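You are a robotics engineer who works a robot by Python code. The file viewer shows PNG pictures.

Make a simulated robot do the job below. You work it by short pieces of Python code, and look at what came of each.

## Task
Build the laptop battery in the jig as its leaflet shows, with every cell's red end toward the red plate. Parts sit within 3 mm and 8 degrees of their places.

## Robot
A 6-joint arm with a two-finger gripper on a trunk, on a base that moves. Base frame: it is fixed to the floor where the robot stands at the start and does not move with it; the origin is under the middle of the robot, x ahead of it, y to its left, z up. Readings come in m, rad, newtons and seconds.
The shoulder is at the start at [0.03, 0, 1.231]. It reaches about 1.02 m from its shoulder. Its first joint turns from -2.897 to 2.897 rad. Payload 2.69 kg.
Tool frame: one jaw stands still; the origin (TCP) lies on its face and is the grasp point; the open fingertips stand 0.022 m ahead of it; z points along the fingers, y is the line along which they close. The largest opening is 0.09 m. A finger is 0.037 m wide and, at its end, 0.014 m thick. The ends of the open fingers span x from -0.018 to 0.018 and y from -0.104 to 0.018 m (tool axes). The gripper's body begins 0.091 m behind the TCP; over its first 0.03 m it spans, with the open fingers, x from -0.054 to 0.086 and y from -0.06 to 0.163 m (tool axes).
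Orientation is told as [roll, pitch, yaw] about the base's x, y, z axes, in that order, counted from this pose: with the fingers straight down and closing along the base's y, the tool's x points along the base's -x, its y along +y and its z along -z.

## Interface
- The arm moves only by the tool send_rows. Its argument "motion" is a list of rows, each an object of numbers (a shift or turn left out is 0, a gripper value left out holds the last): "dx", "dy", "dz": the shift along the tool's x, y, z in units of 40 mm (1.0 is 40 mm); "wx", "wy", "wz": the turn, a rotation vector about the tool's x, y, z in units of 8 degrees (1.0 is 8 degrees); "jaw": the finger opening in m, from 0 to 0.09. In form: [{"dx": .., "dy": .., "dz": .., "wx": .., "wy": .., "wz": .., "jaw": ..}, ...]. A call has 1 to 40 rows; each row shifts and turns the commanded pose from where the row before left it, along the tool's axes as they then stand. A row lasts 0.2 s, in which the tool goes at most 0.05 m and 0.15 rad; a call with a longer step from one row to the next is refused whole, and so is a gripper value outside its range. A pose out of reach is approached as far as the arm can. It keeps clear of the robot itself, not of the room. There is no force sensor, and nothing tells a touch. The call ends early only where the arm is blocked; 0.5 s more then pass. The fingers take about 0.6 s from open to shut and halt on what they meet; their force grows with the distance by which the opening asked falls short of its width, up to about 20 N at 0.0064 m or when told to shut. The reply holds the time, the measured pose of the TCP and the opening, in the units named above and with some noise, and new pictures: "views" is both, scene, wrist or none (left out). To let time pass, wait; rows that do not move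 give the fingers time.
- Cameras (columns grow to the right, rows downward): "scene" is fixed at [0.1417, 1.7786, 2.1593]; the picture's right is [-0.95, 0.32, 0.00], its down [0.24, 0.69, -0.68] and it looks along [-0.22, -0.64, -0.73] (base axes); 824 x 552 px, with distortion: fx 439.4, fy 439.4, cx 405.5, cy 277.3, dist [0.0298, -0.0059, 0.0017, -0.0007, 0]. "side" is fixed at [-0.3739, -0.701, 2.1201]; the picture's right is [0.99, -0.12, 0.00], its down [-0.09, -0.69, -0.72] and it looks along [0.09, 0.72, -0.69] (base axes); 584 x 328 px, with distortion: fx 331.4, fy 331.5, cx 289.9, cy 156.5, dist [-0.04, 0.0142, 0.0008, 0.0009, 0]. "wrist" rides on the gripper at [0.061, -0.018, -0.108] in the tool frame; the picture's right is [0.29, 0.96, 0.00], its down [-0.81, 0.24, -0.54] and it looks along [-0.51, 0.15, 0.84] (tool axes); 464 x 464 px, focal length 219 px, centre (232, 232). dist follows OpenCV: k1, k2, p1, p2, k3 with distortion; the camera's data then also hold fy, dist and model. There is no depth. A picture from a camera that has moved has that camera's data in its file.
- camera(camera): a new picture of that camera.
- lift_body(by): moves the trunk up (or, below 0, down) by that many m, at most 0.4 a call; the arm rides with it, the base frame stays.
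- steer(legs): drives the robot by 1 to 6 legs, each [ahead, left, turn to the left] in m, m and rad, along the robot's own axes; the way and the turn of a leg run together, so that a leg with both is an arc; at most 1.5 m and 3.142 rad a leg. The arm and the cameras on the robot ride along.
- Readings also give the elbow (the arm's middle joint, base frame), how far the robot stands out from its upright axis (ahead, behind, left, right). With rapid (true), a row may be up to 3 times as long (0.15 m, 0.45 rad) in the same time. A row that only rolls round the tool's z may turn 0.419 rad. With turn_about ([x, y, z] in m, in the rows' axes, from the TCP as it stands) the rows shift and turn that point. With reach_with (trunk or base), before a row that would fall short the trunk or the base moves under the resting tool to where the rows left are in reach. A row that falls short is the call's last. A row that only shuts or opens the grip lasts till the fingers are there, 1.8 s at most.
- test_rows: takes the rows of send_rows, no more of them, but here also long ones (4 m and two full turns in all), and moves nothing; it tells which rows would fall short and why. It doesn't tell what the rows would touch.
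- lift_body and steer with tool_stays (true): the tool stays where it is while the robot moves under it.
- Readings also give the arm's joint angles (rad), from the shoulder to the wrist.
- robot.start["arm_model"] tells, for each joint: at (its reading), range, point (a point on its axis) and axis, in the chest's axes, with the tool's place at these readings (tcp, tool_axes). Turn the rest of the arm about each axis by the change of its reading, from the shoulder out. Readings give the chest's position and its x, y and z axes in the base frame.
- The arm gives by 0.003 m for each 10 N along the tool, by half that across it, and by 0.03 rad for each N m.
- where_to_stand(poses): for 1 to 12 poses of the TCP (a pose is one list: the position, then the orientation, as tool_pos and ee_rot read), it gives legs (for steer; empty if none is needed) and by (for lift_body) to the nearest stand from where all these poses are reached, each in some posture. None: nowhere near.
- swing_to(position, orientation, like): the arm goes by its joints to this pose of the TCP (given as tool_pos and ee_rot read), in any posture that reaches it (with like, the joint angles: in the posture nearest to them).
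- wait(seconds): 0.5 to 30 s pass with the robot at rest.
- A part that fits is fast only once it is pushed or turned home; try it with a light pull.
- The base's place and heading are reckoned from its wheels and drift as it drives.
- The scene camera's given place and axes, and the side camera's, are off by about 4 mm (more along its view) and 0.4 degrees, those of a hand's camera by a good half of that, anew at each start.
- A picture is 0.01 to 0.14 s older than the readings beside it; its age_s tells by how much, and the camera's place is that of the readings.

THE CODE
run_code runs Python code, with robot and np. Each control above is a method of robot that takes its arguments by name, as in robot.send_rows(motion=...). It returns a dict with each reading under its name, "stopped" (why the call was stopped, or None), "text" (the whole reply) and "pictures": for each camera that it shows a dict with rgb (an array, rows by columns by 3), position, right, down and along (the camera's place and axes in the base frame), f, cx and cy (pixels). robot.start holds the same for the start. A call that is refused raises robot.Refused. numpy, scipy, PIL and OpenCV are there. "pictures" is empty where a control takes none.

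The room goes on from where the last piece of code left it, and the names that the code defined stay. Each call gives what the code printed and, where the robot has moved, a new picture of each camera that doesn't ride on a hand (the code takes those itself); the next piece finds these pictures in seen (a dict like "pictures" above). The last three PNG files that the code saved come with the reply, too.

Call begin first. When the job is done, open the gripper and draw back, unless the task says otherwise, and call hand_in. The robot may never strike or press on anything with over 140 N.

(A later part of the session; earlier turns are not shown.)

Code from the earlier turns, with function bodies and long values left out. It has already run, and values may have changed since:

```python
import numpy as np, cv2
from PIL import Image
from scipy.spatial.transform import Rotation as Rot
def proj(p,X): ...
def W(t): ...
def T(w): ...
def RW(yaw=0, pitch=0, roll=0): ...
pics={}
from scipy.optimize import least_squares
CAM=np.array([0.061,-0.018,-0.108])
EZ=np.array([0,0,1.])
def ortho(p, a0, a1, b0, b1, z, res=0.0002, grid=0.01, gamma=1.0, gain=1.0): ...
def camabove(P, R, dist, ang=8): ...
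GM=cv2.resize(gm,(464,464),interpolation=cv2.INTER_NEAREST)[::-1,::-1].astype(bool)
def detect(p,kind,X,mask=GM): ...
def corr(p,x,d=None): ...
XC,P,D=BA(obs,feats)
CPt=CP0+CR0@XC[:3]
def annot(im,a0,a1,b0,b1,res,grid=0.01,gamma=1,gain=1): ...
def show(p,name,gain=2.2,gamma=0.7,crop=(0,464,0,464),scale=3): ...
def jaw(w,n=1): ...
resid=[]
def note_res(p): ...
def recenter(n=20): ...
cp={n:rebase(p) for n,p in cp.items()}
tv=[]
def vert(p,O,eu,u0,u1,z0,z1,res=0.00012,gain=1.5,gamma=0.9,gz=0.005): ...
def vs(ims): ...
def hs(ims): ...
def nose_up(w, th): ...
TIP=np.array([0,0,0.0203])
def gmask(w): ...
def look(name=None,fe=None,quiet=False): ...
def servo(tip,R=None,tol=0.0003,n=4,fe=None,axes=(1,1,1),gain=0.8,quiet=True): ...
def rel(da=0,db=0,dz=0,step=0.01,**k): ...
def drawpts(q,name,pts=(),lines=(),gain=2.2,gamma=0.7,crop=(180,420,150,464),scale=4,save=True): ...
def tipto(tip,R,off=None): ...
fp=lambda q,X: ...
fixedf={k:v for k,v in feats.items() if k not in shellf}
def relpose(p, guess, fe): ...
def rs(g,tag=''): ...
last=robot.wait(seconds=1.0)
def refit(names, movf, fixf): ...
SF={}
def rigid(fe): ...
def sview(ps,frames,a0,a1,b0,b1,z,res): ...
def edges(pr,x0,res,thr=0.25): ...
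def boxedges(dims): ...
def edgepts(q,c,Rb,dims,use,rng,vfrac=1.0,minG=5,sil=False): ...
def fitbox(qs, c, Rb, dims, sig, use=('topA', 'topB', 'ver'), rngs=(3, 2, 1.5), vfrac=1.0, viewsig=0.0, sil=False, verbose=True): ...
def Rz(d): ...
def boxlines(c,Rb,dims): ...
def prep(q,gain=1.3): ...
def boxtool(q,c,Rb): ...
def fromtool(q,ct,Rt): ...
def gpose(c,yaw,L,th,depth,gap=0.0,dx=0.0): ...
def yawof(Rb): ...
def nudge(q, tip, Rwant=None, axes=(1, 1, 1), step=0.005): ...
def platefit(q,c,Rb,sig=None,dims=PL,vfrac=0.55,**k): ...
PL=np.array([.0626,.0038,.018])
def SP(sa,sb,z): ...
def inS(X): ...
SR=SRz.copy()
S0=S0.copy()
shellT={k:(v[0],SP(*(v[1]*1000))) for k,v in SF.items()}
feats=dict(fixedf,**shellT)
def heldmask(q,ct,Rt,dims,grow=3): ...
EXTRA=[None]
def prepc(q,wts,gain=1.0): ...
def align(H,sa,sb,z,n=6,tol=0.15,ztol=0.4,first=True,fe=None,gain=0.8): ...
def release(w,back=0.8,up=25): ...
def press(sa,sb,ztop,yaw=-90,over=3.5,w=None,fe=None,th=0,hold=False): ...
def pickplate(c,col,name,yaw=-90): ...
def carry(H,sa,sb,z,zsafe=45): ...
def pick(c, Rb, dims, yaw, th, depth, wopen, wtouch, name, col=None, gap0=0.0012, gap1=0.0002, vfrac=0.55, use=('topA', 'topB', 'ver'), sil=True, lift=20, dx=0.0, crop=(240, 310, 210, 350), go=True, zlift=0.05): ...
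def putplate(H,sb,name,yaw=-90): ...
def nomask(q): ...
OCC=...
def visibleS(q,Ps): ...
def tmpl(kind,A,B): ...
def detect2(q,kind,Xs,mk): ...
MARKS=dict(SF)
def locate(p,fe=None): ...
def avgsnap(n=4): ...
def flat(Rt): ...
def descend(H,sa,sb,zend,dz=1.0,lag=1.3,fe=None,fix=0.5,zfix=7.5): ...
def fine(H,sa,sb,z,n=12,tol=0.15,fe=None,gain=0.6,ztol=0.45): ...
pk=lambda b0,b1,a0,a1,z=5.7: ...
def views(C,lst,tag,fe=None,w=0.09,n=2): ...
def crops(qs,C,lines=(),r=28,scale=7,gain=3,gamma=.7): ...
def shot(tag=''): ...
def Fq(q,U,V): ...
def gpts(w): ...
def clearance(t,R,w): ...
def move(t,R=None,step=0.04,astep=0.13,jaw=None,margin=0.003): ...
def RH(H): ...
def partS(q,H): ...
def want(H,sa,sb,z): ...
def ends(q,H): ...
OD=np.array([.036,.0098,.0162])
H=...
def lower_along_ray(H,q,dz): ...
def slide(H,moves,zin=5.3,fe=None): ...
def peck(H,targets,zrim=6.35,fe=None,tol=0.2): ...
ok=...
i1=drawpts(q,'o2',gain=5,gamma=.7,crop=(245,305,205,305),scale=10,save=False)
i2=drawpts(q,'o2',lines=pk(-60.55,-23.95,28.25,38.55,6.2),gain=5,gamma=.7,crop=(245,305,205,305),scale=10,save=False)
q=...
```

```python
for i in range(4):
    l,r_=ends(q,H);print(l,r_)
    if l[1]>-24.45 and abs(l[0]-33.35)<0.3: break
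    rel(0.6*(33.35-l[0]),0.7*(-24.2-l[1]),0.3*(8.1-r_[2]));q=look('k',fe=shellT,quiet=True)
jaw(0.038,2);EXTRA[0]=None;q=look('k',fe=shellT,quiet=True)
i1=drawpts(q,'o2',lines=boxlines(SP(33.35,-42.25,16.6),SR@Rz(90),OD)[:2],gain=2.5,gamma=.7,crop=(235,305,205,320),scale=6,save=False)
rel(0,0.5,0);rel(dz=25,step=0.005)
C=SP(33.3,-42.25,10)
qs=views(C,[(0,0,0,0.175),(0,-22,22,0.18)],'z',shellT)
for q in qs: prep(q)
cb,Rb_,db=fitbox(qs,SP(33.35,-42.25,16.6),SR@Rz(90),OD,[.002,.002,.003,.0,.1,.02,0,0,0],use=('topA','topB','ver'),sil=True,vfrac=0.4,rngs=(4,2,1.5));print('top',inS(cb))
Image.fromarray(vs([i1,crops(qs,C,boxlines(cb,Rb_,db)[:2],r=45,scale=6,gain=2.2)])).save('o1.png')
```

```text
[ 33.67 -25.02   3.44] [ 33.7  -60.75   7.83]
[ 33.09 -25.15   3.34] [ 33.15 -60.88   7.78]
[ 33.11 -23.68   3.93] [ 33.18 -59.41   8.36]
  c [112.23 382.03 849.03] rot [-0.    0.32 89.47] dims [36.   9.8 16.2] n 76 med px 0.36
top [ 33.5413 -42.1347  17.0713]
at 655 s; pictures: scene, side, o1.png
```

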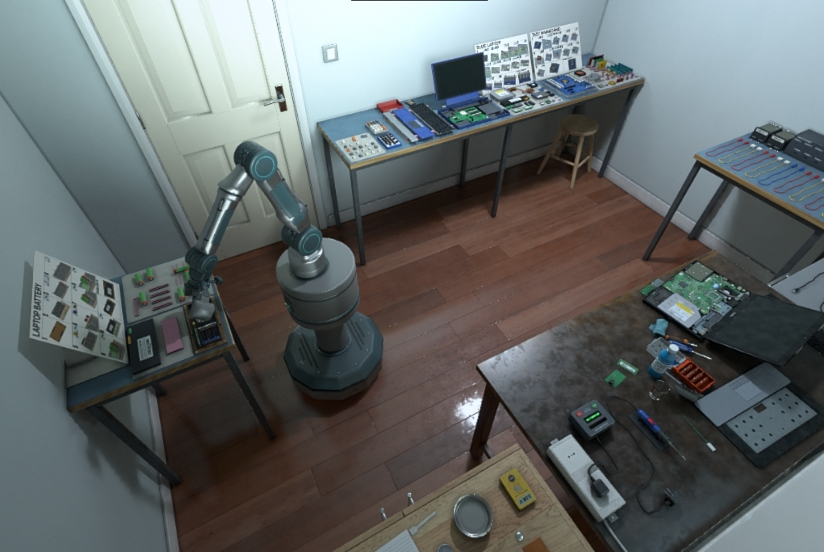

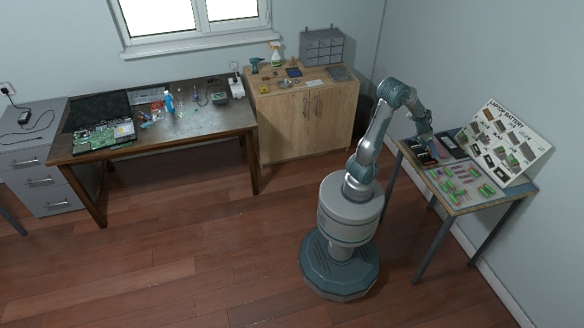

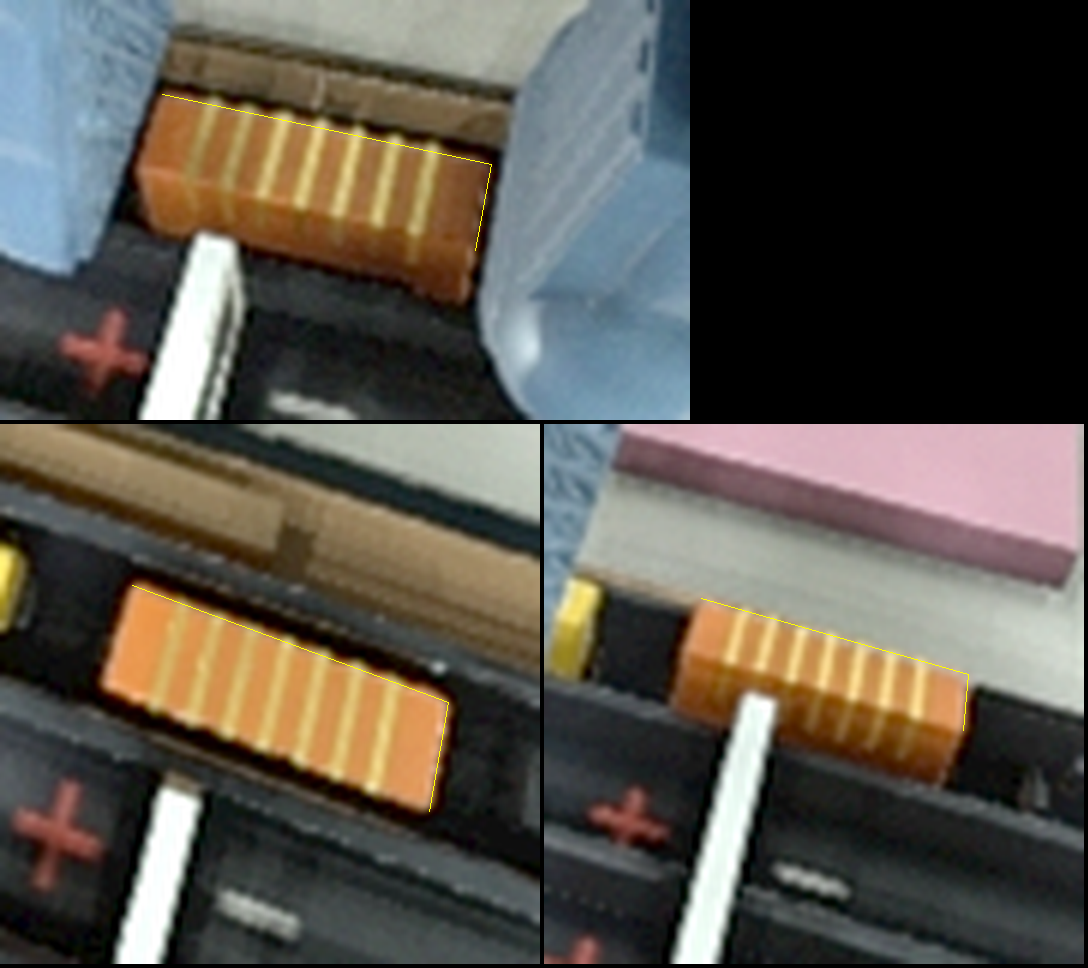

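```python
press(43,-44,17,yaw=0,over=3.5,w=0.085,fe=shellT)
rel(dz=15,step=0.015)
UD=np.array([.024,.0098,.016])
H=pick(np.array([.0892,.2527,.8405]),Rz(95.7),UD,5.7,20,0.0048,0.0275,0.0215,'o1',gap0=0.001,gap1=0.0002,vfrac=0.8,use=('topA','topB','ver'),dx=-0.012,crop=(255,325,195,295))
H['yaw']=90;H['R']=flat(H['R'])
carry(H,33.35,-86.0,16)
q=align(H,33.35,-86.0,15,fe=shellT,n=2)
q=locate(avgsnap(4),shellT);q=nomask(prep(q,2))
c2,R2,d2=fitbox([q],*fromtool(q,H['c'],H['R']),UD,[.001,.001,0,.005,.03,.002,0,0.0003,0],use=('topA','botA','ver'),sil=True,rngs=(2,1.5,1.2),vfrac=1)
print(inS(c2-R2[:,2]*UD[2]),partS(q,H))
i1=drawpts(q,'o2',gain=2.2,gamma=.8,crop=(255,315,200,280),scale=9,save=False)
i2=drawpts(q,'o2',lines=boxlines(c2,R2,d2),gain=2.2,gamma=.8,crop=(255,315,200,280),scale=9,save=False);Image.fromarray(hs([i1,i2])).save('o2.png')
```

```text
pressed: tip at z 16.78 (nominal top 17.0), nf 13
k tip [100.6 269.1 843.3] cmd [ 99.7 268.6 844.5] rot err [-0.02 -0.22  0.01] nf 0 w 0.0276
  c [ 89.14 251.69 840.5 ] rot [-0.    0.   95.34] dims [24.   9.8 16. ] n 21 med px 0.16
k tip [100.2 268.6 836.6] cmd [ 98.8 266.9 836.6] rot err [ 0.16 -0.02 -0.16] nf 0 w 0.0276
  c [ 89.19 250.64 840.5 ] rot [ -0.     0.   102.29] dims [24.   9.8 16. ] n 20 med px 0.38
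k tip [ 96.9 266.  836.6] cmd [ 96.5 265.1 836.6] rot err [ 0.18 -0.02 -0.15] nf 0 w 0.0276
k tip [ 98.3 265.3 834.9] cmd [ 96.5 265.1 836.6] rot err [-0.04 -0.3  -0.25] nf 0 w 0.0224
tip z [836.6 836.6 835.  834.9]
k tip [ 97.9 264.7 856.6] cmd [ 96.5 265.1 856.6] rot err [ 0.02 -0.25 -0.17] nf 0 w 0.0224
  c [ 89.34 250.43 861.41] rot [ 0.04 -0.06 95.56] dims [24.   9.8 16. ] n 10 med px 0.12
in tool [  9.8295 -10.9453  11.2123]
aligned [ 33.87 -85.72  14.57] rot [ 0.12 -0.07  0.13] nf 8 rms 0.14 tries 2
  c [112.88 338.26 862.51] rot [ 0.15  0.48 89.78] dims [24.   10.92 16.  ] n 36 med px 0.11
[ 34.4084 -86.0293  14.5556] (array([ 33.8753, -85.7186,  14.5551]), array([ 0.1186, -0.0745,  0.1339]))
at 671 s; pictures: scene, side, o1.png, o2.png
```

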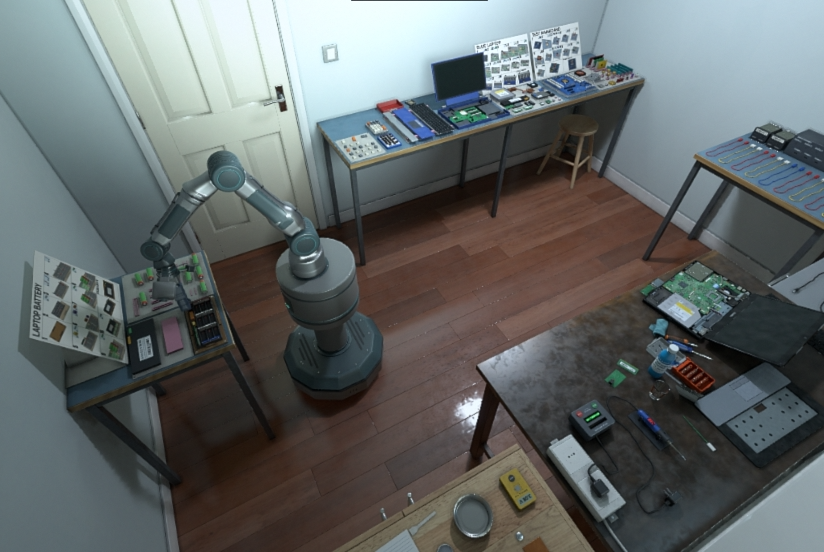

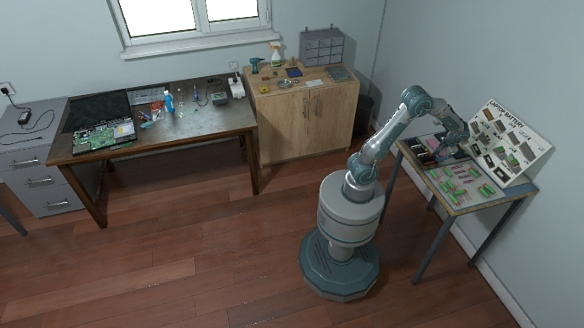

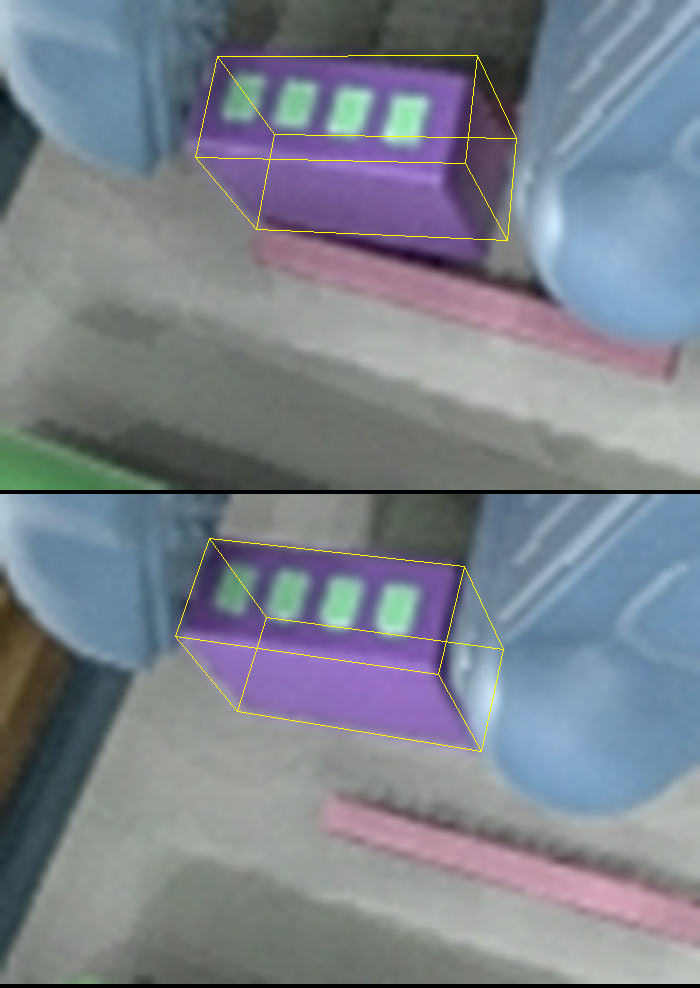

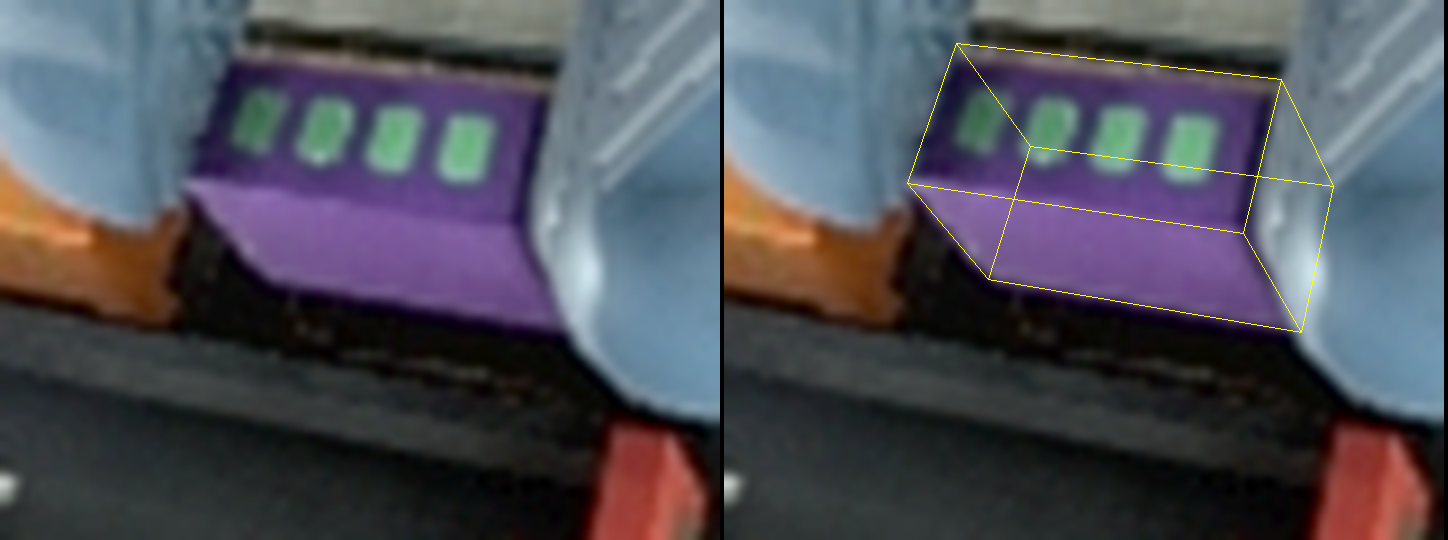

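```python
c2,R2=fromtool(q,H['c'],H['R']);H['c'],_=boxtool(q,c2+SR@[0,-0.00022,0],R2)
q,ok=descend(H,33.35,-86.1,8.0,dz=1.5,fe=shellT,zfix=5.9,lag=1.3)
if ok:
    q=align(H,33.35,-86.05,7.3,fe=shellT,n=6,tol=0.2,gain=0.6,first=False)
    q,ok=descend(H,33.35,-86.05,3.6,dz=0.9,fe=shellT,zfix=6.3,lag=1.4)
drawpts(q,'o2',gain=2.5,gamma=.7,crop=(255,325,200,300),scale=8);
```

```text
want z 13.1 [ 33.6  -86.01  13.07] rot [ 0.1 -0.2  0.2] nf 8 w 0.0224
  want z 11.6 [ 33.2  -86.42  11.42] rot [ 0.1 -0.1  0.2] nf 11 w 0.0224
  want z 10.1 [ 33.1  -86.02  10.24] rot [ 0.1 -0.1  0.2] nf 8 w 0.0224
  want z 8.6 [ 33.74 -86.19   8.74] rot [ 0.1 -0.1  0.2] nf 7 w 0.0224
  want z 8.0 [ 33.68 -86.03   7.58] rot [ 0.1 -0.1  0.2] nf 10 w 0.0224
aligned [ 33.2  -86.05   7.34] rot [ 0.09 -0.04  0.21] nf 10 rms 0.19 tries 4
  want z 6.5 [ 33.15 -85.9    7.1 ] rot [ 0.  -0.1  0.2] nf 10 w 0.0224
  want z 5.6 [ 33.24 -85.47   5.84] rot [ 0.1 -0.1  0.2] nf 10 w 0.0224
  want z 4.7 [ 33.74 -86.41   4.62] rot [ 0.2 -0.   0.2] nf 12 w 0.0224
  want z 3.8 [ 33.69 -85.98   4.47] rot [ 0.2 -0.   0.2] nf 12 w 0.0224
  want z 3.6 [ 33.71 -85.94   4.45] rot [ 0.2 -0.   0.2] nf 12 w 0.0224
at 677 s; pictures: scene, side, o2.png
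```

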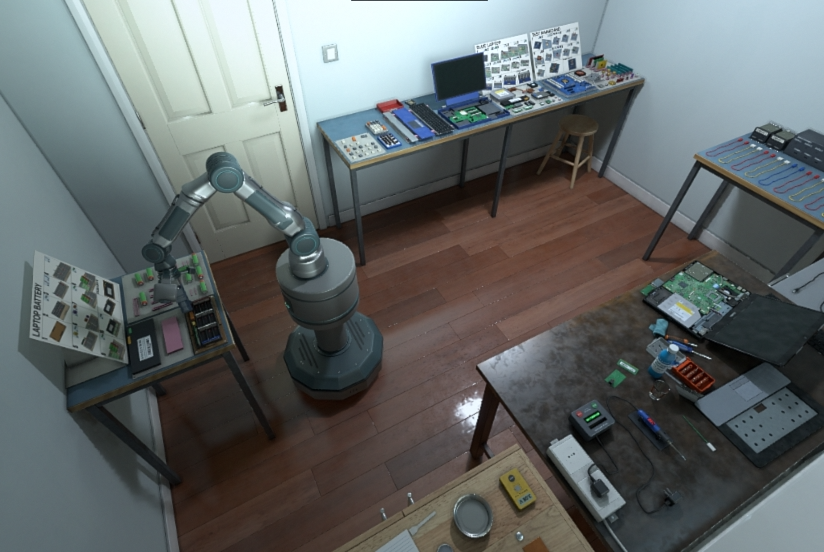

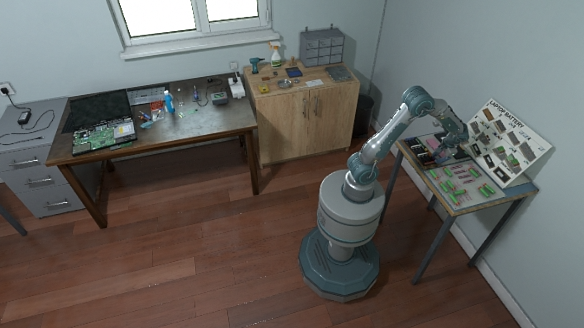

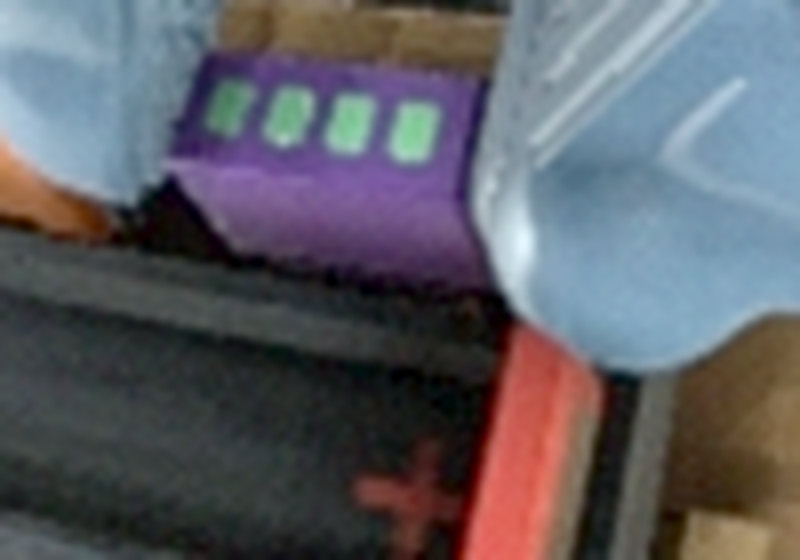

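```python
rel(0,0,0.4);jaw(0.026,2);EXTRA[0]=None
rel(0.8,0.4,0.5);rel(dz=25,step=0.005)
C=SP(33.3,-86.1,10)
qs=views(C,[(0,0,0,0.175),(0,-22,22,0.18)],'z',shellT)
for q in qs: prep(q,2)
cb,Rb_,db=fitbox(qs,SP(33.35,-86.1,16.3),SR@Rz(90),UD,[.002,.002,.003,.0,.1,.02,0,0,0],use=('topA','topB','ver'),sil=True,vfrac=0.4,rngs=(3,2,1.5));print('top',inS(cb))
Image.fromarray(crops(qs,C,boxlines(cb,Rb_,db)[:2],r=45,scale=6,gain=2.2)).save('o1.png')
if inS(cb)[2]<18: press(43.5,-86,16.3,yaw=0,over=3.5,w=0.085,fe=shellT)
rel(dz=20,step=0.02)
```

```text
c [111.95 337.98 848.  ] rot [-0.    0.14 89.33] dims [24.   9.8 16. ] n 58 med px 0.47
top [ 33.5268 -86.1855  16.0456]
pressed: tip at z 16.70 (nominal top 16.3), nf 9
at 686 s; pictures: scene, side, o1.png
```

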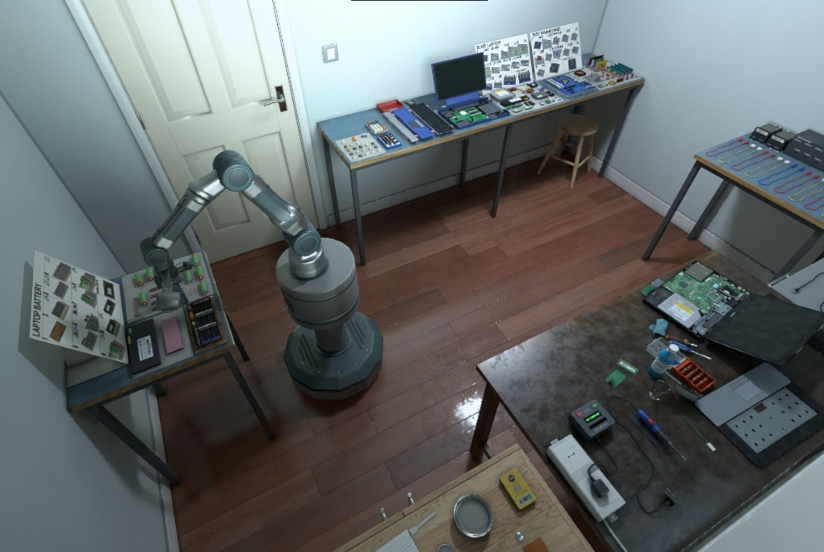

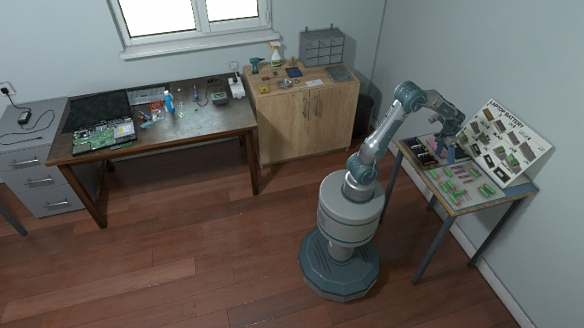

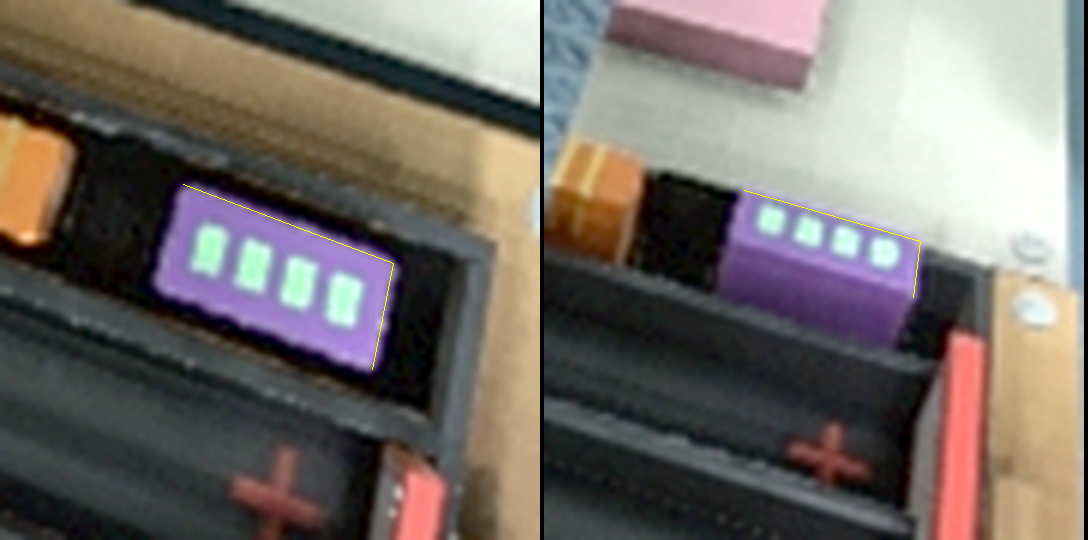

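```python
resid.clear()
def survey(lst,tag):
    out=[]
    for i,(yaw,pit,C,dist) in enumerate(lst):
        Rv=RW(yaw,pit);move(camabove(C+[0.84],Rv,dist),Rv,jaw=0.09);p=avgsnap(2);pics[tag+str(i)]=p;note_res(p);out.append(tag+str(i))
    return out
names=survey([(0,0,[0.09,0.35],0.18),(0,0,[0.09,0.43],0.2),(0,0,[0.09,0.50],0.18),(-60,0,[0.10,0.47],0.2),(-90,0,[0.10,0.38],0.19),(0,-10,[0.10,0.42],0.24),(90,0,[0.085,0.36],0.18),(90,0,[0.085,0.42],0.19),(90,0,[0.085,0.49],0.18)],'u')
recenter()
def update_shell(names):
    global S0,SR,shellT,feats
    o=[]
    for n in names:
        q=corr(pics[n],XC);mk=gmask(pics[n]['width'])
        for k,(kind,X) in feats.items():
            uv=(detect2(q,kind,SF[k][1]*1000,mk) if k in MARKS else None) if k in SF else detect(q,kind,X,mk)
            if uv is not None:o.append((n,k,uv))
    grp={n:(np.array([feats[a[1]][1] for a in o if a[0]==n]),np.array([a[1] in SF for a in o if a[0]==n]),np.array([a[2] for a in o if a[0]==n])) for n in names}
    tr=lambda X,x:(X-S0)@Rot.from_euler('z',x[3]).as_matrix().T+S0+x[:3]
    f=lambda x:np.concatenate([(proj(corr(pics[n],XC,x[4+6*i:10+6*i]),W(np.where(m_[:,None],tr(X,x),X)))-uv).ravel()/0.15 for i,(n,(X,m_,uv)) in enumerate(grp.items())]+[(x[4:].reshape(-1,6)/np.r_[[.0005]*3,[.001]*3]).ravel(),[x[2]/0.0001]])
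    r=least_squares(f,np.zeros(4+6*len(grp)),loss='soft_l1',x_scale=1e-3);x=r.x
    S0=S0+x[:3];SR=Rot.from_euler('z',x[3]).as_matrix()@SR
    shellT={k:(v[0],SP(*(v[1]*1000))) for k,v in SF.items()};feats=dict(fixedf,**shellT)
    for i,n in enumerate(grp): cp[n]=corr(pics[n],XC,x[4+6*i:10+6*i])
    print('shell moved',(x[:3]*1000).round(2),np.degrees(x[3]).round(2),'now',(S0*1000).round(2),round(yawof(SR),2),len(o))
update_shell(names)
qs=[prep(cp[n]) for n in names];PLT={}
for k,sb in dict(blue=104.7,w1=34.7,w2=-35.3,red=-105.3).items():
    c_,R_,d_=fitbox(qs,SP(-9,sb,18.4),SR,PL,[.001,.001,.001,0.0,.01,.01,.0005,.0005,0],use=('topA','topB'),rngs=(2,1.2),sil=True,verbose=False);PLT[k]=(inS(c_),SR.T@R_,d_);print(k,inS(c_).round(2),round(yawof(SR.T@R_),2),(d_*1000).round(2))
ims=sview(qs,[(S0,SR)]*len(qs),-0.055,0.055,-0.122,0.122,0.0178,0.00017)
annot(np.nanmean(ims,0),-0.055,0.055,-0.122,0.122,0.00017,gamma=.8,gain=1.8).save('o1.png')
```

```text
recenter [ 0.83  0.65 -0.46 -2.98 -3.33 -2.29] sd [0.36 0.73 0.42 1.92 2.57 2.08]
shell moved [ 0.08 -0.22  0.2 ] 0.03 now [ 79.02 424.14 832.16] -0.3 135
blue [ -8.85 104.64  19.13] 0.48 [62.55  3.79 18.  ]
w1 [-8.57 34.87 19.16] 0.11 [62.74  3.82 18.  ]
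w2 [ -8.81 -35.13  18.98] 0.21 [62.84  3.84 18.  ]
red [  -9.19 -104.86   18.88] 0.04 [62.51  3.75 18.  ]
at 701 s; pictures: scene, side, o1.png
```

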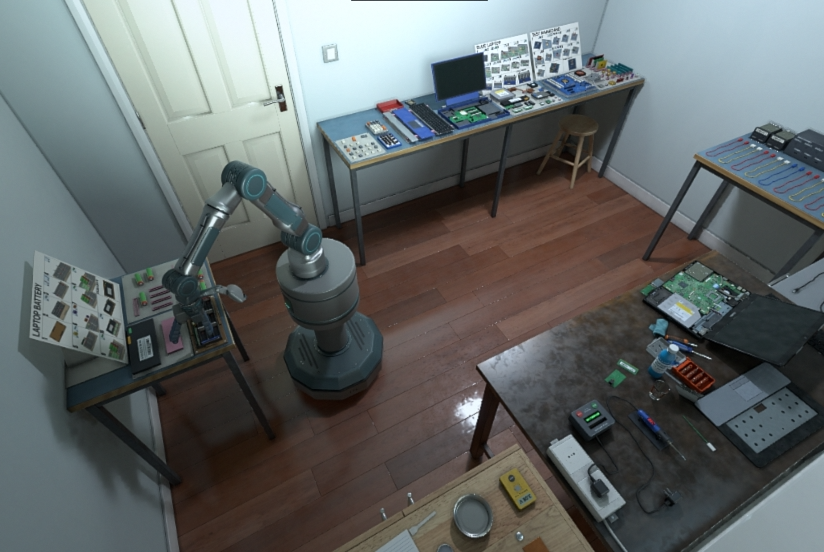

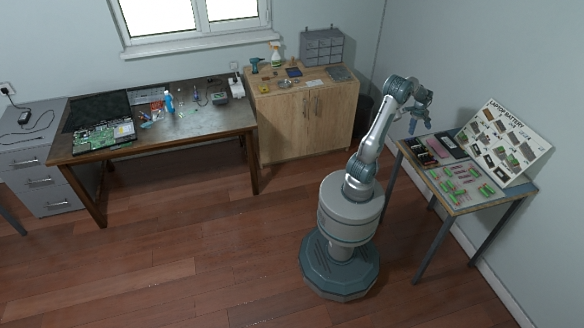

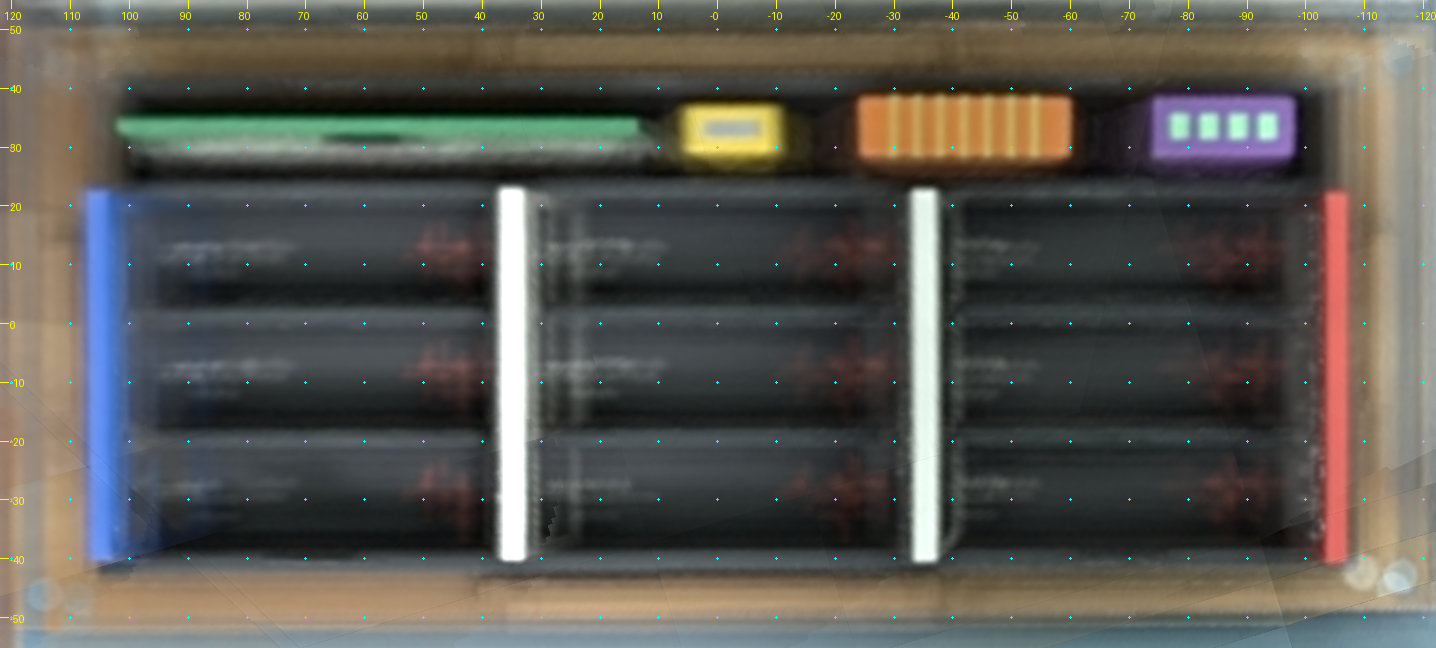

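```python
def cylpts(cam,c,u,P_):
    # P_: radius, ring position, red-end position, green-end position along u (u points to the red end)
    r,sr,se,sg=P_;v=cam-c;v=v-u*(v@u);D_=np.linalg.norm(v);e1=v/D_;e2=np.cross(u,e1);ca=r/D_;sa=np.sqrt(1-ca*ca);out=[]
    for sgn in(-1,1):
        for s_ in np.linspace(sg+0.003,se-0.002,22): out.append((c+u*s_+r*(ca*e1+sgn*sa*e2),u,0))
    sc_=(cam-c)@u
    for s_,tag in((sr,1),(se,2),(sg,3)):
        hidden_face=(tag==2 and sc_<se) or (tag==3 and sc_>sg)
        for a_ in np.radians(np.linspace(-55,55,11)):
            sg_=1 if (tag==1 or hidden_face) else -1
            rr=r if tag==1 else r-0.0003
            n_=sg_*np.cos(a_)*e1+np.sin(a_)*e2;out.append((c+u*s_+rr*n_,np.cross(u,n_),tag))
    return np.array([o[0] for o in out]),np.array([o[1] for o in out]),np.array([o[2] for o in out])
def search(q,X,Tn,rng,minG=6):
    uv=proj(q,W(X));d=proj(q,W(X+Tn*1e-4))-uv;d/=np.linalg.norm(d,axis=1)[:,None]+1e-12;nr=np.c_[-d[:,1],d[:,0]]
    ss=np.arange(-rng-1,rng+1.01,0.25);PP=uv[:,None,None]+ss[None,None,:,None]*nr[:,None,None]+np.array([-.7,0,.7])[None,:,None,None]*d[:,None,None]-0.5
    pr=cv2.remap(q['fimg'],PP[...,0].reshape(len(X)*3,-1).astype(np.float32),PP[...,1].reshape(len(X)*3,-1).astype(np.float32),cv2.INTER_CUBIC).reshape(len(X),3,len(ss),3).mean(1)
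    G=np.linalg.norm(pr[:,4:]-pr[:,:-4],axis=2);s2=ss[2:-2];i=(G*np.exp(-0.5*(s2/(1.5*rng))**2)).argmax(1);k=np.arange(len(X));ii=np.clip(i,1,len(s2)-2)
    den=G[k,ii-1]-2*G[k,ii]+G[k,ii+1];o=np.where(den<0,np.clip(0.5*(G[k,ii-1]-G[k,ii+1])/np.minimum(den,-1e-9),-1,1),0)
    ui=np.clip(uv,0,463).astype(int);ok=(i==ii)&(G[k,ii]>minG)&(uv.min(1)>6)&(uv.max(1)<457)&~q['mk'][ui[:,1],ui[:,0]]
    return uv+nr*(s2[ii]+0.25*o)[:,None],nr,ok*np.minimum(1,G[k,ii]/20)
CELL=np.array([.009,.0225,.0318,-.0325])
def udir(yaw,pit=0): return np.array([np.cos(yaw)*np.cos(pit),np.sin(yaw)*np.cos(pit),np.sin(pit)])
def fitcyl(qs,c,u,sig,P_=None,rngs=(4,2,1.3),viewsig=0.0,tags=(0,1,2,3),verbose=True):
    # sig: along, across, up, yaw, pitch, then the four shape numbers
    P_=CELL if P_ is None else P_;c=np.array(c,float);u=np.array(u,float);u/=np.linalg.norm(u);sig=np.maximum(np.array(sig,float),1e-7)
    e2=np.cross(EZ,u);e2/=np.linalg.norm(e2);e3=np.cross(u,e2);x=np.zeros(9+2*len(qs))
    def get(x):
        y=x[:9]*sig;uu=u+y[3]*e2+y[4]*e3;return c+y[0]*u+y[1]*e2+y[2]*e3,uu/np.linalg.norm(uu),P_+y[5:9]
    vq=lambda x,j:dict(qs[j],position=qs[j]['position']+viewsig*np.r_[x[9+2*j:11+2*j],0])
    for q in qs:
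        if 'mk' not in q: q['mk']=gmask(q['width'])
        prep(q)
    for rng in rngs:
        M=[]
        for j,q in enumerate(qs):
            X,Tn,tg=cylpts(T(q['position']),*get(x));uv,nr,w=search(vq(x,j),X,Tn,rng);M.append((uv,nr,w*np.isin(tg,tags)))
        f=lambda x:np.concatenate([((proj(vq(x,j),W(cylpts(T(q['position']),*get(x))[0]))-M[j][0])*M[j][1]).sum(1)*M[j][2]/0.4 for j,q in enumerate(qs)]+[x])
        r=least_squares(f,x,loss='soft_l1');x=r.x
    c_,u_,p_=get(x)
    if verbose: print('  c',(c_*1000).round(2),'red toward',round(np.degrees(np.arctan2(u_[1],u_[0])),2),'pitch',round(np.degrees(np.arcsin(u_[2])),2),'shape',(p_*1000).round(2),'n',int(sum((m_[2]>0).sum() for m_ in M)))
    return c_,u_,p_
cells=dict(A=(.264,.195,93.5),B=(.268,.076,97),C=(.2265,.066,91),D=(.133,.241,90),E=(.091,.152,-90),F=(.104,.099,0),G=(.049,.241,-90),H=(.048,.152,90),I=(.049,.065,-90))
CC={}
for k,(a,b,y) in cells.items():
    qs=[cp[n] for n in tv if 40<proj(cp[n],W([a,b,.834])).min() and proj(cp[n],W([a,b,.834])).max()<424 and not GM[tuple(proj(cp[n],W([a,b,.834])).astype(int)[::-1])] and np.linalg.norm(T(cp[n]['position'])-[a,b,.834])<0.24]
    print(k,len(qs),end='');CC[k]=fitcyl(qs,[a,b,.834],udir(np.radians(y)),[.002,.002,.002,.03,0,.0005,.002,.002,0],viewsig=0.0004)
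im=[vert(cp['ob1'],(0.133,0.2735),[-1,0,0],-0.015,0.015,0.82,0.848,res=0.0001)]
im.append(np.array(ortho(cp['t8'],0.118,0.148,0.20,0.282,0.834,res=0.0001,grid=0.005,gain=1.4)))
Image.fromarray(hs(im)).save('o1.png');print(T(cp['t8']['position']))
```

```text
A 7  c [264.83 195.86 833.91] red toward 93.9 pitch -0.0 shape [  9.33  21.93  31.31 -32.5 ] n 523
B 5  c [268.07  77.58 834.52] red toward 97.87 pitch -0.0 shape [  9.25  21.61  30.91 -32.5 ] n 325
C 5  c [226.49  66.59 832.29] red toward 91.77 pitch 0.0 shape [  9.41  22.09  31.48 -32.5 ] n 350
D 10  c [132.56 240.74 834.02] red toward 89.96 pitch 0.0 shape [  9.35  21.53  30.72 -32.5 ] n 721
E 8  c [ 90.59 151.77 833.3 ] red toward -90.07 pitch 0.0 shape [  9.33  21.54  30.88 -32.5 ] n 548
F 7  c [105.43  98.41 831.64] red toward 0.78 pitch 0.0 shape [  9.03  22.63  32.36 -32.5 ] n 424
G 3  c [ 48.42 240.13 833.7 ] red toward -89.95 pitch -0.0 shape [  9.28  21.56  30.87 -32.5 ] n 231
H 4  c [ 47.22 152.81 832.04] red toward 89.87 pitch -0.0 shape [  9.39  22.03  31.17 -32.5 ] n 258
I 3  c [ 48.86  63.61 832.47] red toward -89.96 pitch -0.0 shape [  9.38  21.88  31.09 -32.5 ] n 217
[0.1356 0.1968 1.0226]
at 701 s; pictures: o1.png
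```

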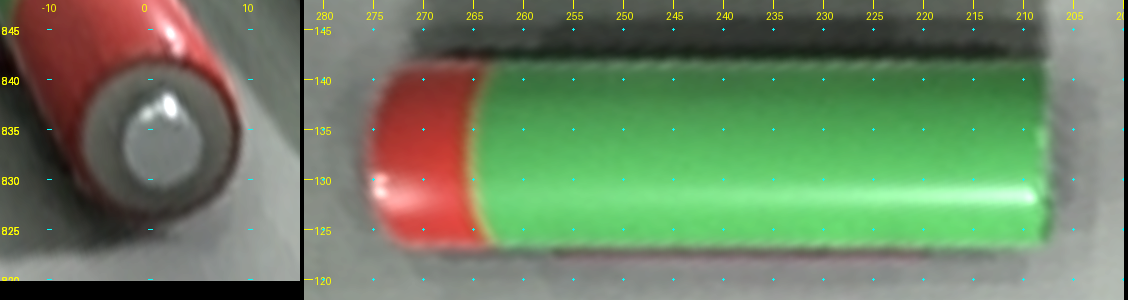

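```python
import types
print(OCC); print(fixedf); print({k:(v[0],(v[1]*1000).round(1)) for k,v in SF.items()})
q=look('now');show(q,'now',gain=1.6,scale=2)
```

```text
[[0.9, 3.5, -103, 103, 8], [-21.2, -18.6, -103, 103, 8], [22.6, 25.4, -109, 109, 9.7], [-43.6, -40.8, -109, 109, 9.7], [40.8, 43.6, -109, 109, 9.7], [-43.6, 43.6, 106.8, 109.4, 9.7], [-43.6, 43.6, -109.8, -107.2, 9.7], [-40.5, 22.5, 102.60000000000001, 106.8, 18.8], [-40.5, 22.5, 32.6, 36.800000000000004, 18.8], [-40.5, 22.5, -37.4, -33.199999999999996, 18.8], [-40.5, 22.5, -107.39999999999999, -103.2, 18.8]]
{'green': ('green', array([0.3219, 0.3381, 0.8371])), 'orange': ('orange', array([0.3289, 0.3816, 0.8365])), 'j1': ('screw', array([0.1277, 0.5432, 0.8307])), 'j2': ('screw', array([0.1275, 0.3052, 0.8305])), 'j3': ('screw', array([0.0297, 0.3054, 0.8309])), 'j4': ('screw', array([0.0297, 0.5432, 0.8309]))}
{'p00': ('plus', array([-31.,  47.,   0.])), 'm00': ('minus', array([-31. ,  93.1,   0. ])), 'p01': ('plus', array([-31., -23.,   0.])), 'm01': ('minus', array([-31.,  23.,   0.])), 'p02': ('plus', array([-31. , -93.1,   0. ])), 'm02': ('minus', array([-31., -47.,   0.])), 'p10': ('plus', array([-8.8, 47. ,  0. ])), 'm10': ('minus', array([-8.8, 93.1,  0. ])), 'p11': ('plus', array([ -8.8, -23. ,   0. ])), 'm11': ('minus', array([-8.8, 23. ,  0. ])), 'p12': ('plus', array([ -8.8, -93.1,   0. ])), 'm12': ('minus', array([ -8.8, -47. ,   0. ])), 'p20': ('plus', array([13.4, 47. ,  0. ])), 'm20': ('minus', array([13.4, 93.1,  0. ])), 'p21': ('plus', array([ 13.4, -23. ,   0. ])), 'm21': ('minus', array([13.4, 23. ,  0. ])), 'p22': ('plus', array([ 13.4, -93.1,   0. ])), 'm22': ('minus', array([ 13.4, -47. ,   0. ]))}
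now tip [ 68.2 526.1 889.1] cmd [ 68.  526.4 889.5] rot err [-0.17 -0.13 -0.07] nf 10 w 0.0901
at 701 s; pictures: now.png
```

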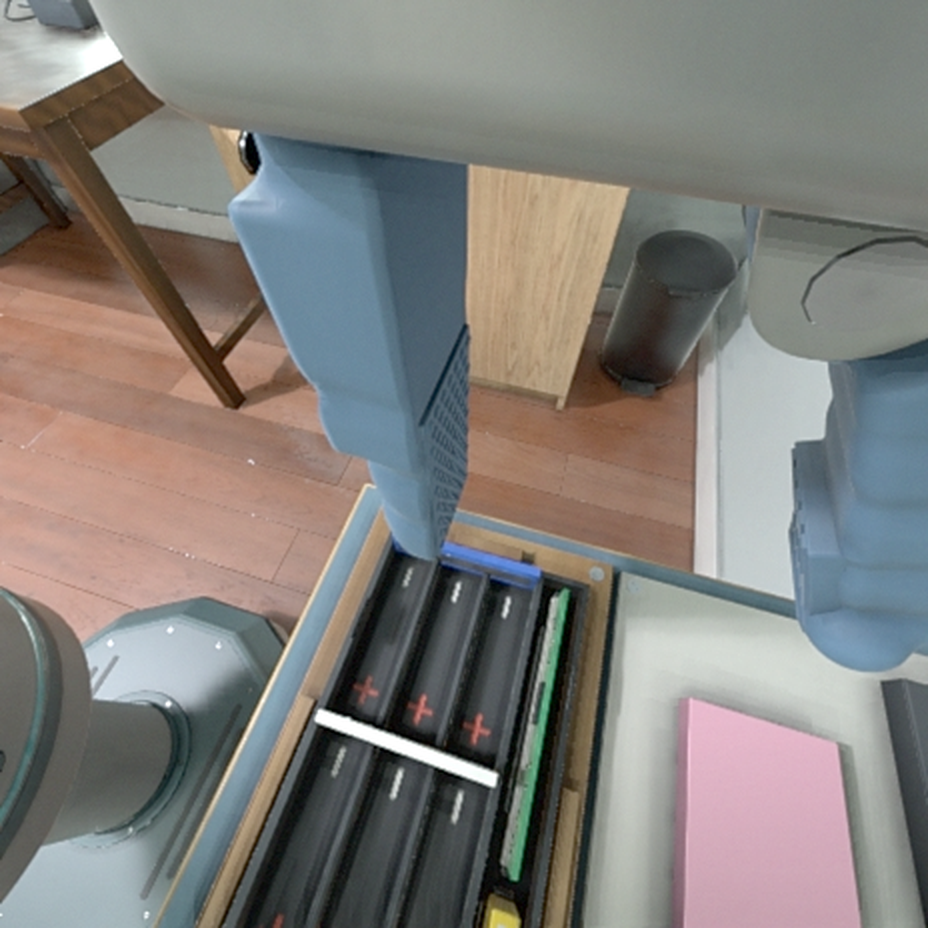

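```python
print(list(cp.keys())[-40:]); print(CAM,CPt,TIP,XC)
R=RW(90)
move(camabove([0.13,0.30,0.834],R,0.22),R,jaw=0.09)
move(camabove([0.14,0.15,0.834],R,0.22),R,jaw=0.09)
q=locate(avgsnap(3));cp['ov']=q;print(q['nf'],q['tip'])
ortho(q,0.0,0.33,0.0,0.33,0.834,res=0.00035,gain=1.2).save('ov.png')
show(q,'ov2',gain=1.3,gamma=.9,scale=2)
```

```text
['h2', 'h3', 'h4', 'h5', 'h6', 'h7', 'h8', 'h9', 'h10', 'h11', 'h12', 'k', 'y0', 'y1', 'y2', 'y3', 'z0', 'z1', 'z2', 'z3', 'b0', 'b1', 'b2', 'or0', 'or1', 'or2', 'pu0', 'pu1', 'pu2', 'pu3', 'u0', 'u1', 'u2', 'u3', 'u4', 'u5', 'u6', 'u7', 'u8', 'now']
[ 0.061 -0.018 -0.108] [ 0.0598 -0.0207 -0.1118] [0.     0.     0.0203] [-0.0025  0.0017 -0.0028  0.0012 -0.0009 -0.0013  0.0003 -0.1099 -0.0322]
8 [0.1221 0.1789 0.9234]
at 705 s; pictures: scene, side, ov.png, ov2.png
```

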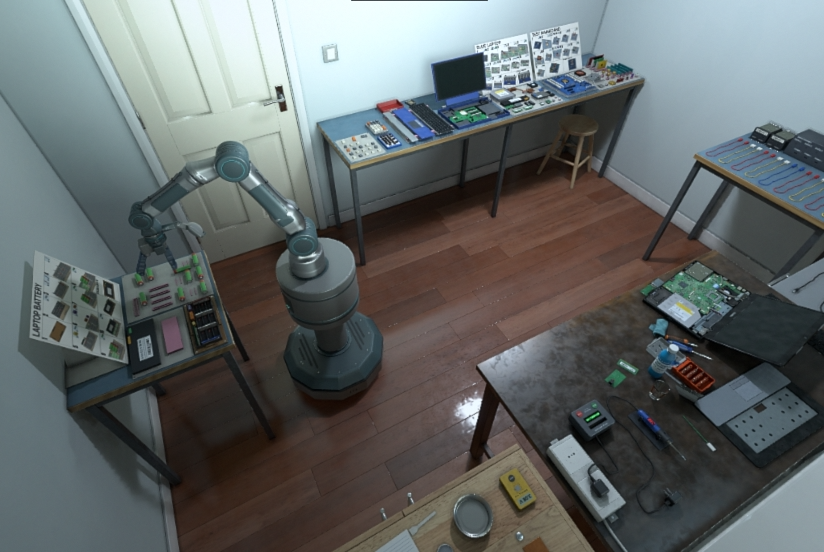

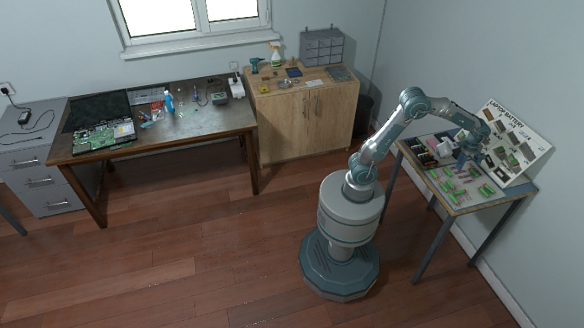

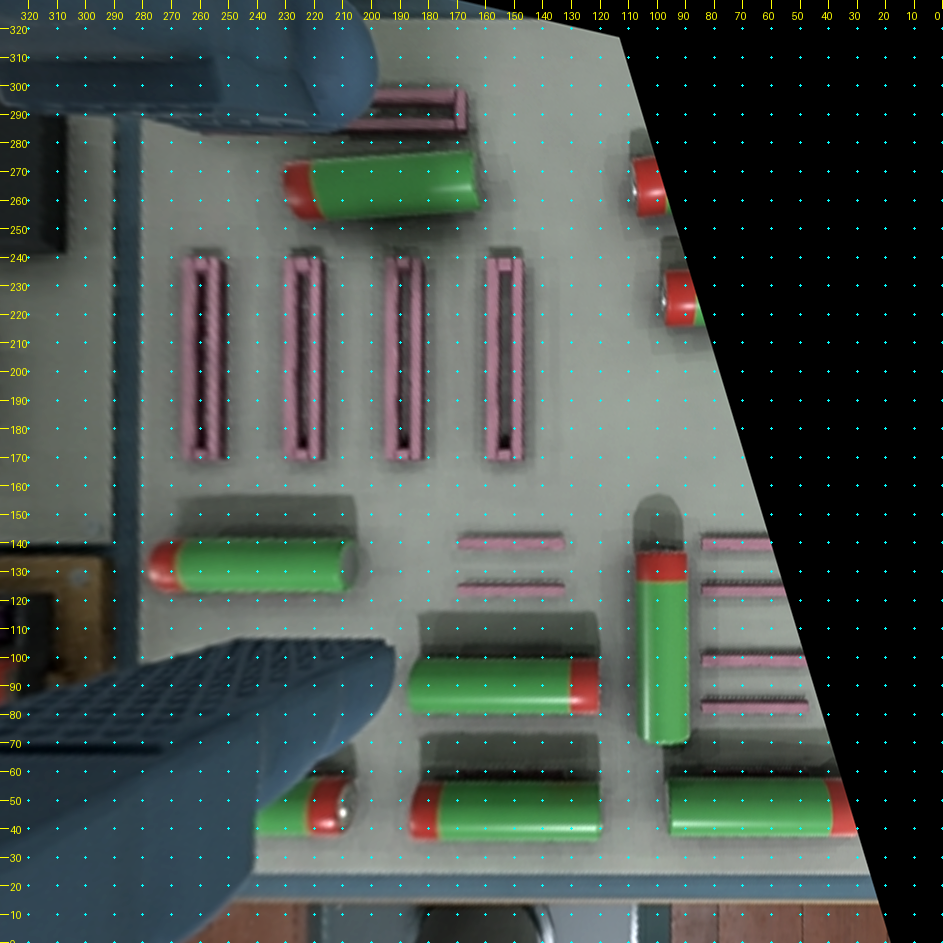

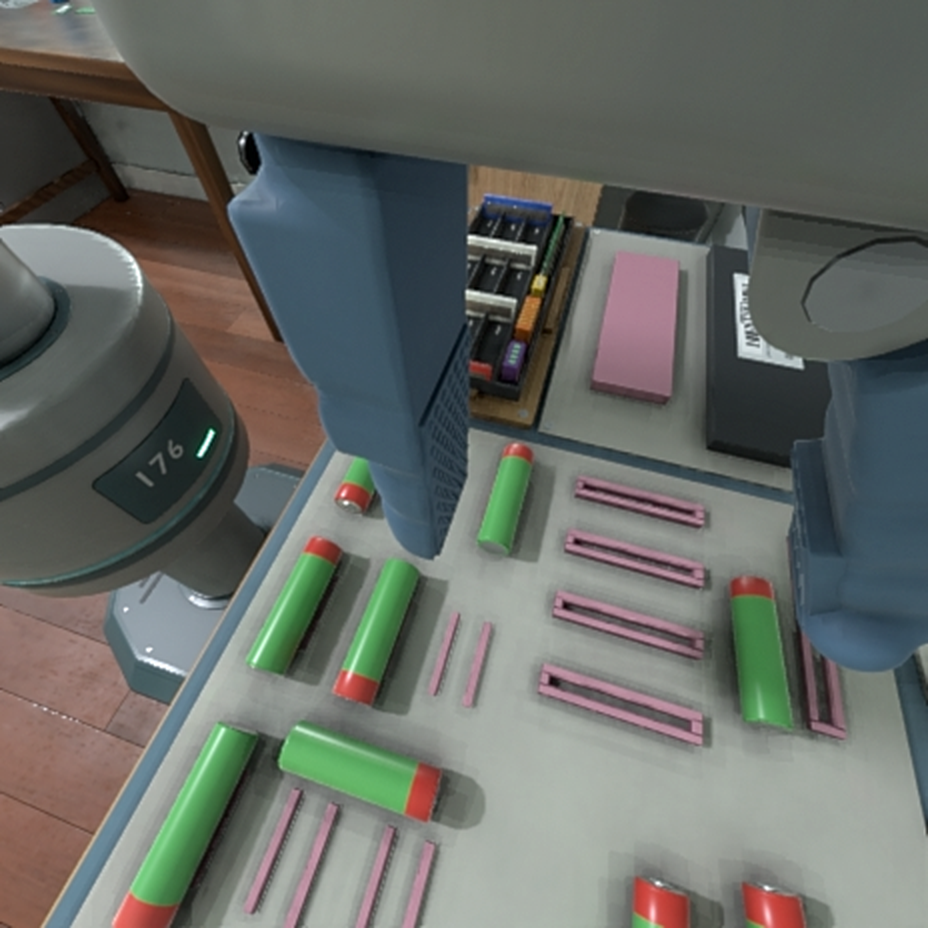

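```python
CELL=np.array([.0092,.0217,.031,-.0325]);ZT=0.8247;RC=0.0092
def cyllines(q,c,u,P_=None):
    X,Tn,tg=cylpts(T(q['position']),c,u,CELL if P_ is None else P_)
    return [X[:22],X[22:44],X[44:55],X[55:66],X[66:77]]
c,u,_=CC['G']
qs=[]
for i,(P_,ang) in enumerate([(c+u*0.032,0),(c-u*0.0325,0),(c,0)]):
    R=RW(90);t=camabove(P_,R,0.165,ang)
    move(t,R,jaw=0.06);q=locate(avgsnap(5));cp['g%d'%i]=q;qs.append(q);print(q['nf'],(q['tip']*1000).round(1))
ims=[np.array(ortho(q,c[0]-0.016,c[0]+0.016,c[1]-0.042,c[1]+0.042,0.834,res=0.00007,gain=1.3,grid=0.005)) for q in qs]
Image.fromarray(vs(ims)).save('g.png')
fitcyl(qs,c,u,[.002,.002,.0005,.03,0,.0005,.001,.001,0],viewsig=0.0003)
```

```text
10 [ 30.8 268.  869.9]
15 [ 30.8 333.  870.4]
10 [ 30.9 300.1 870.3]
  c [ 48.38 239.76 833.95] red toward -89.99 pitch -0.0 shape [  9.32  21.96  31.46 -32.5 ] n 192
at 708 s; pictures: scene, side, g.png
```

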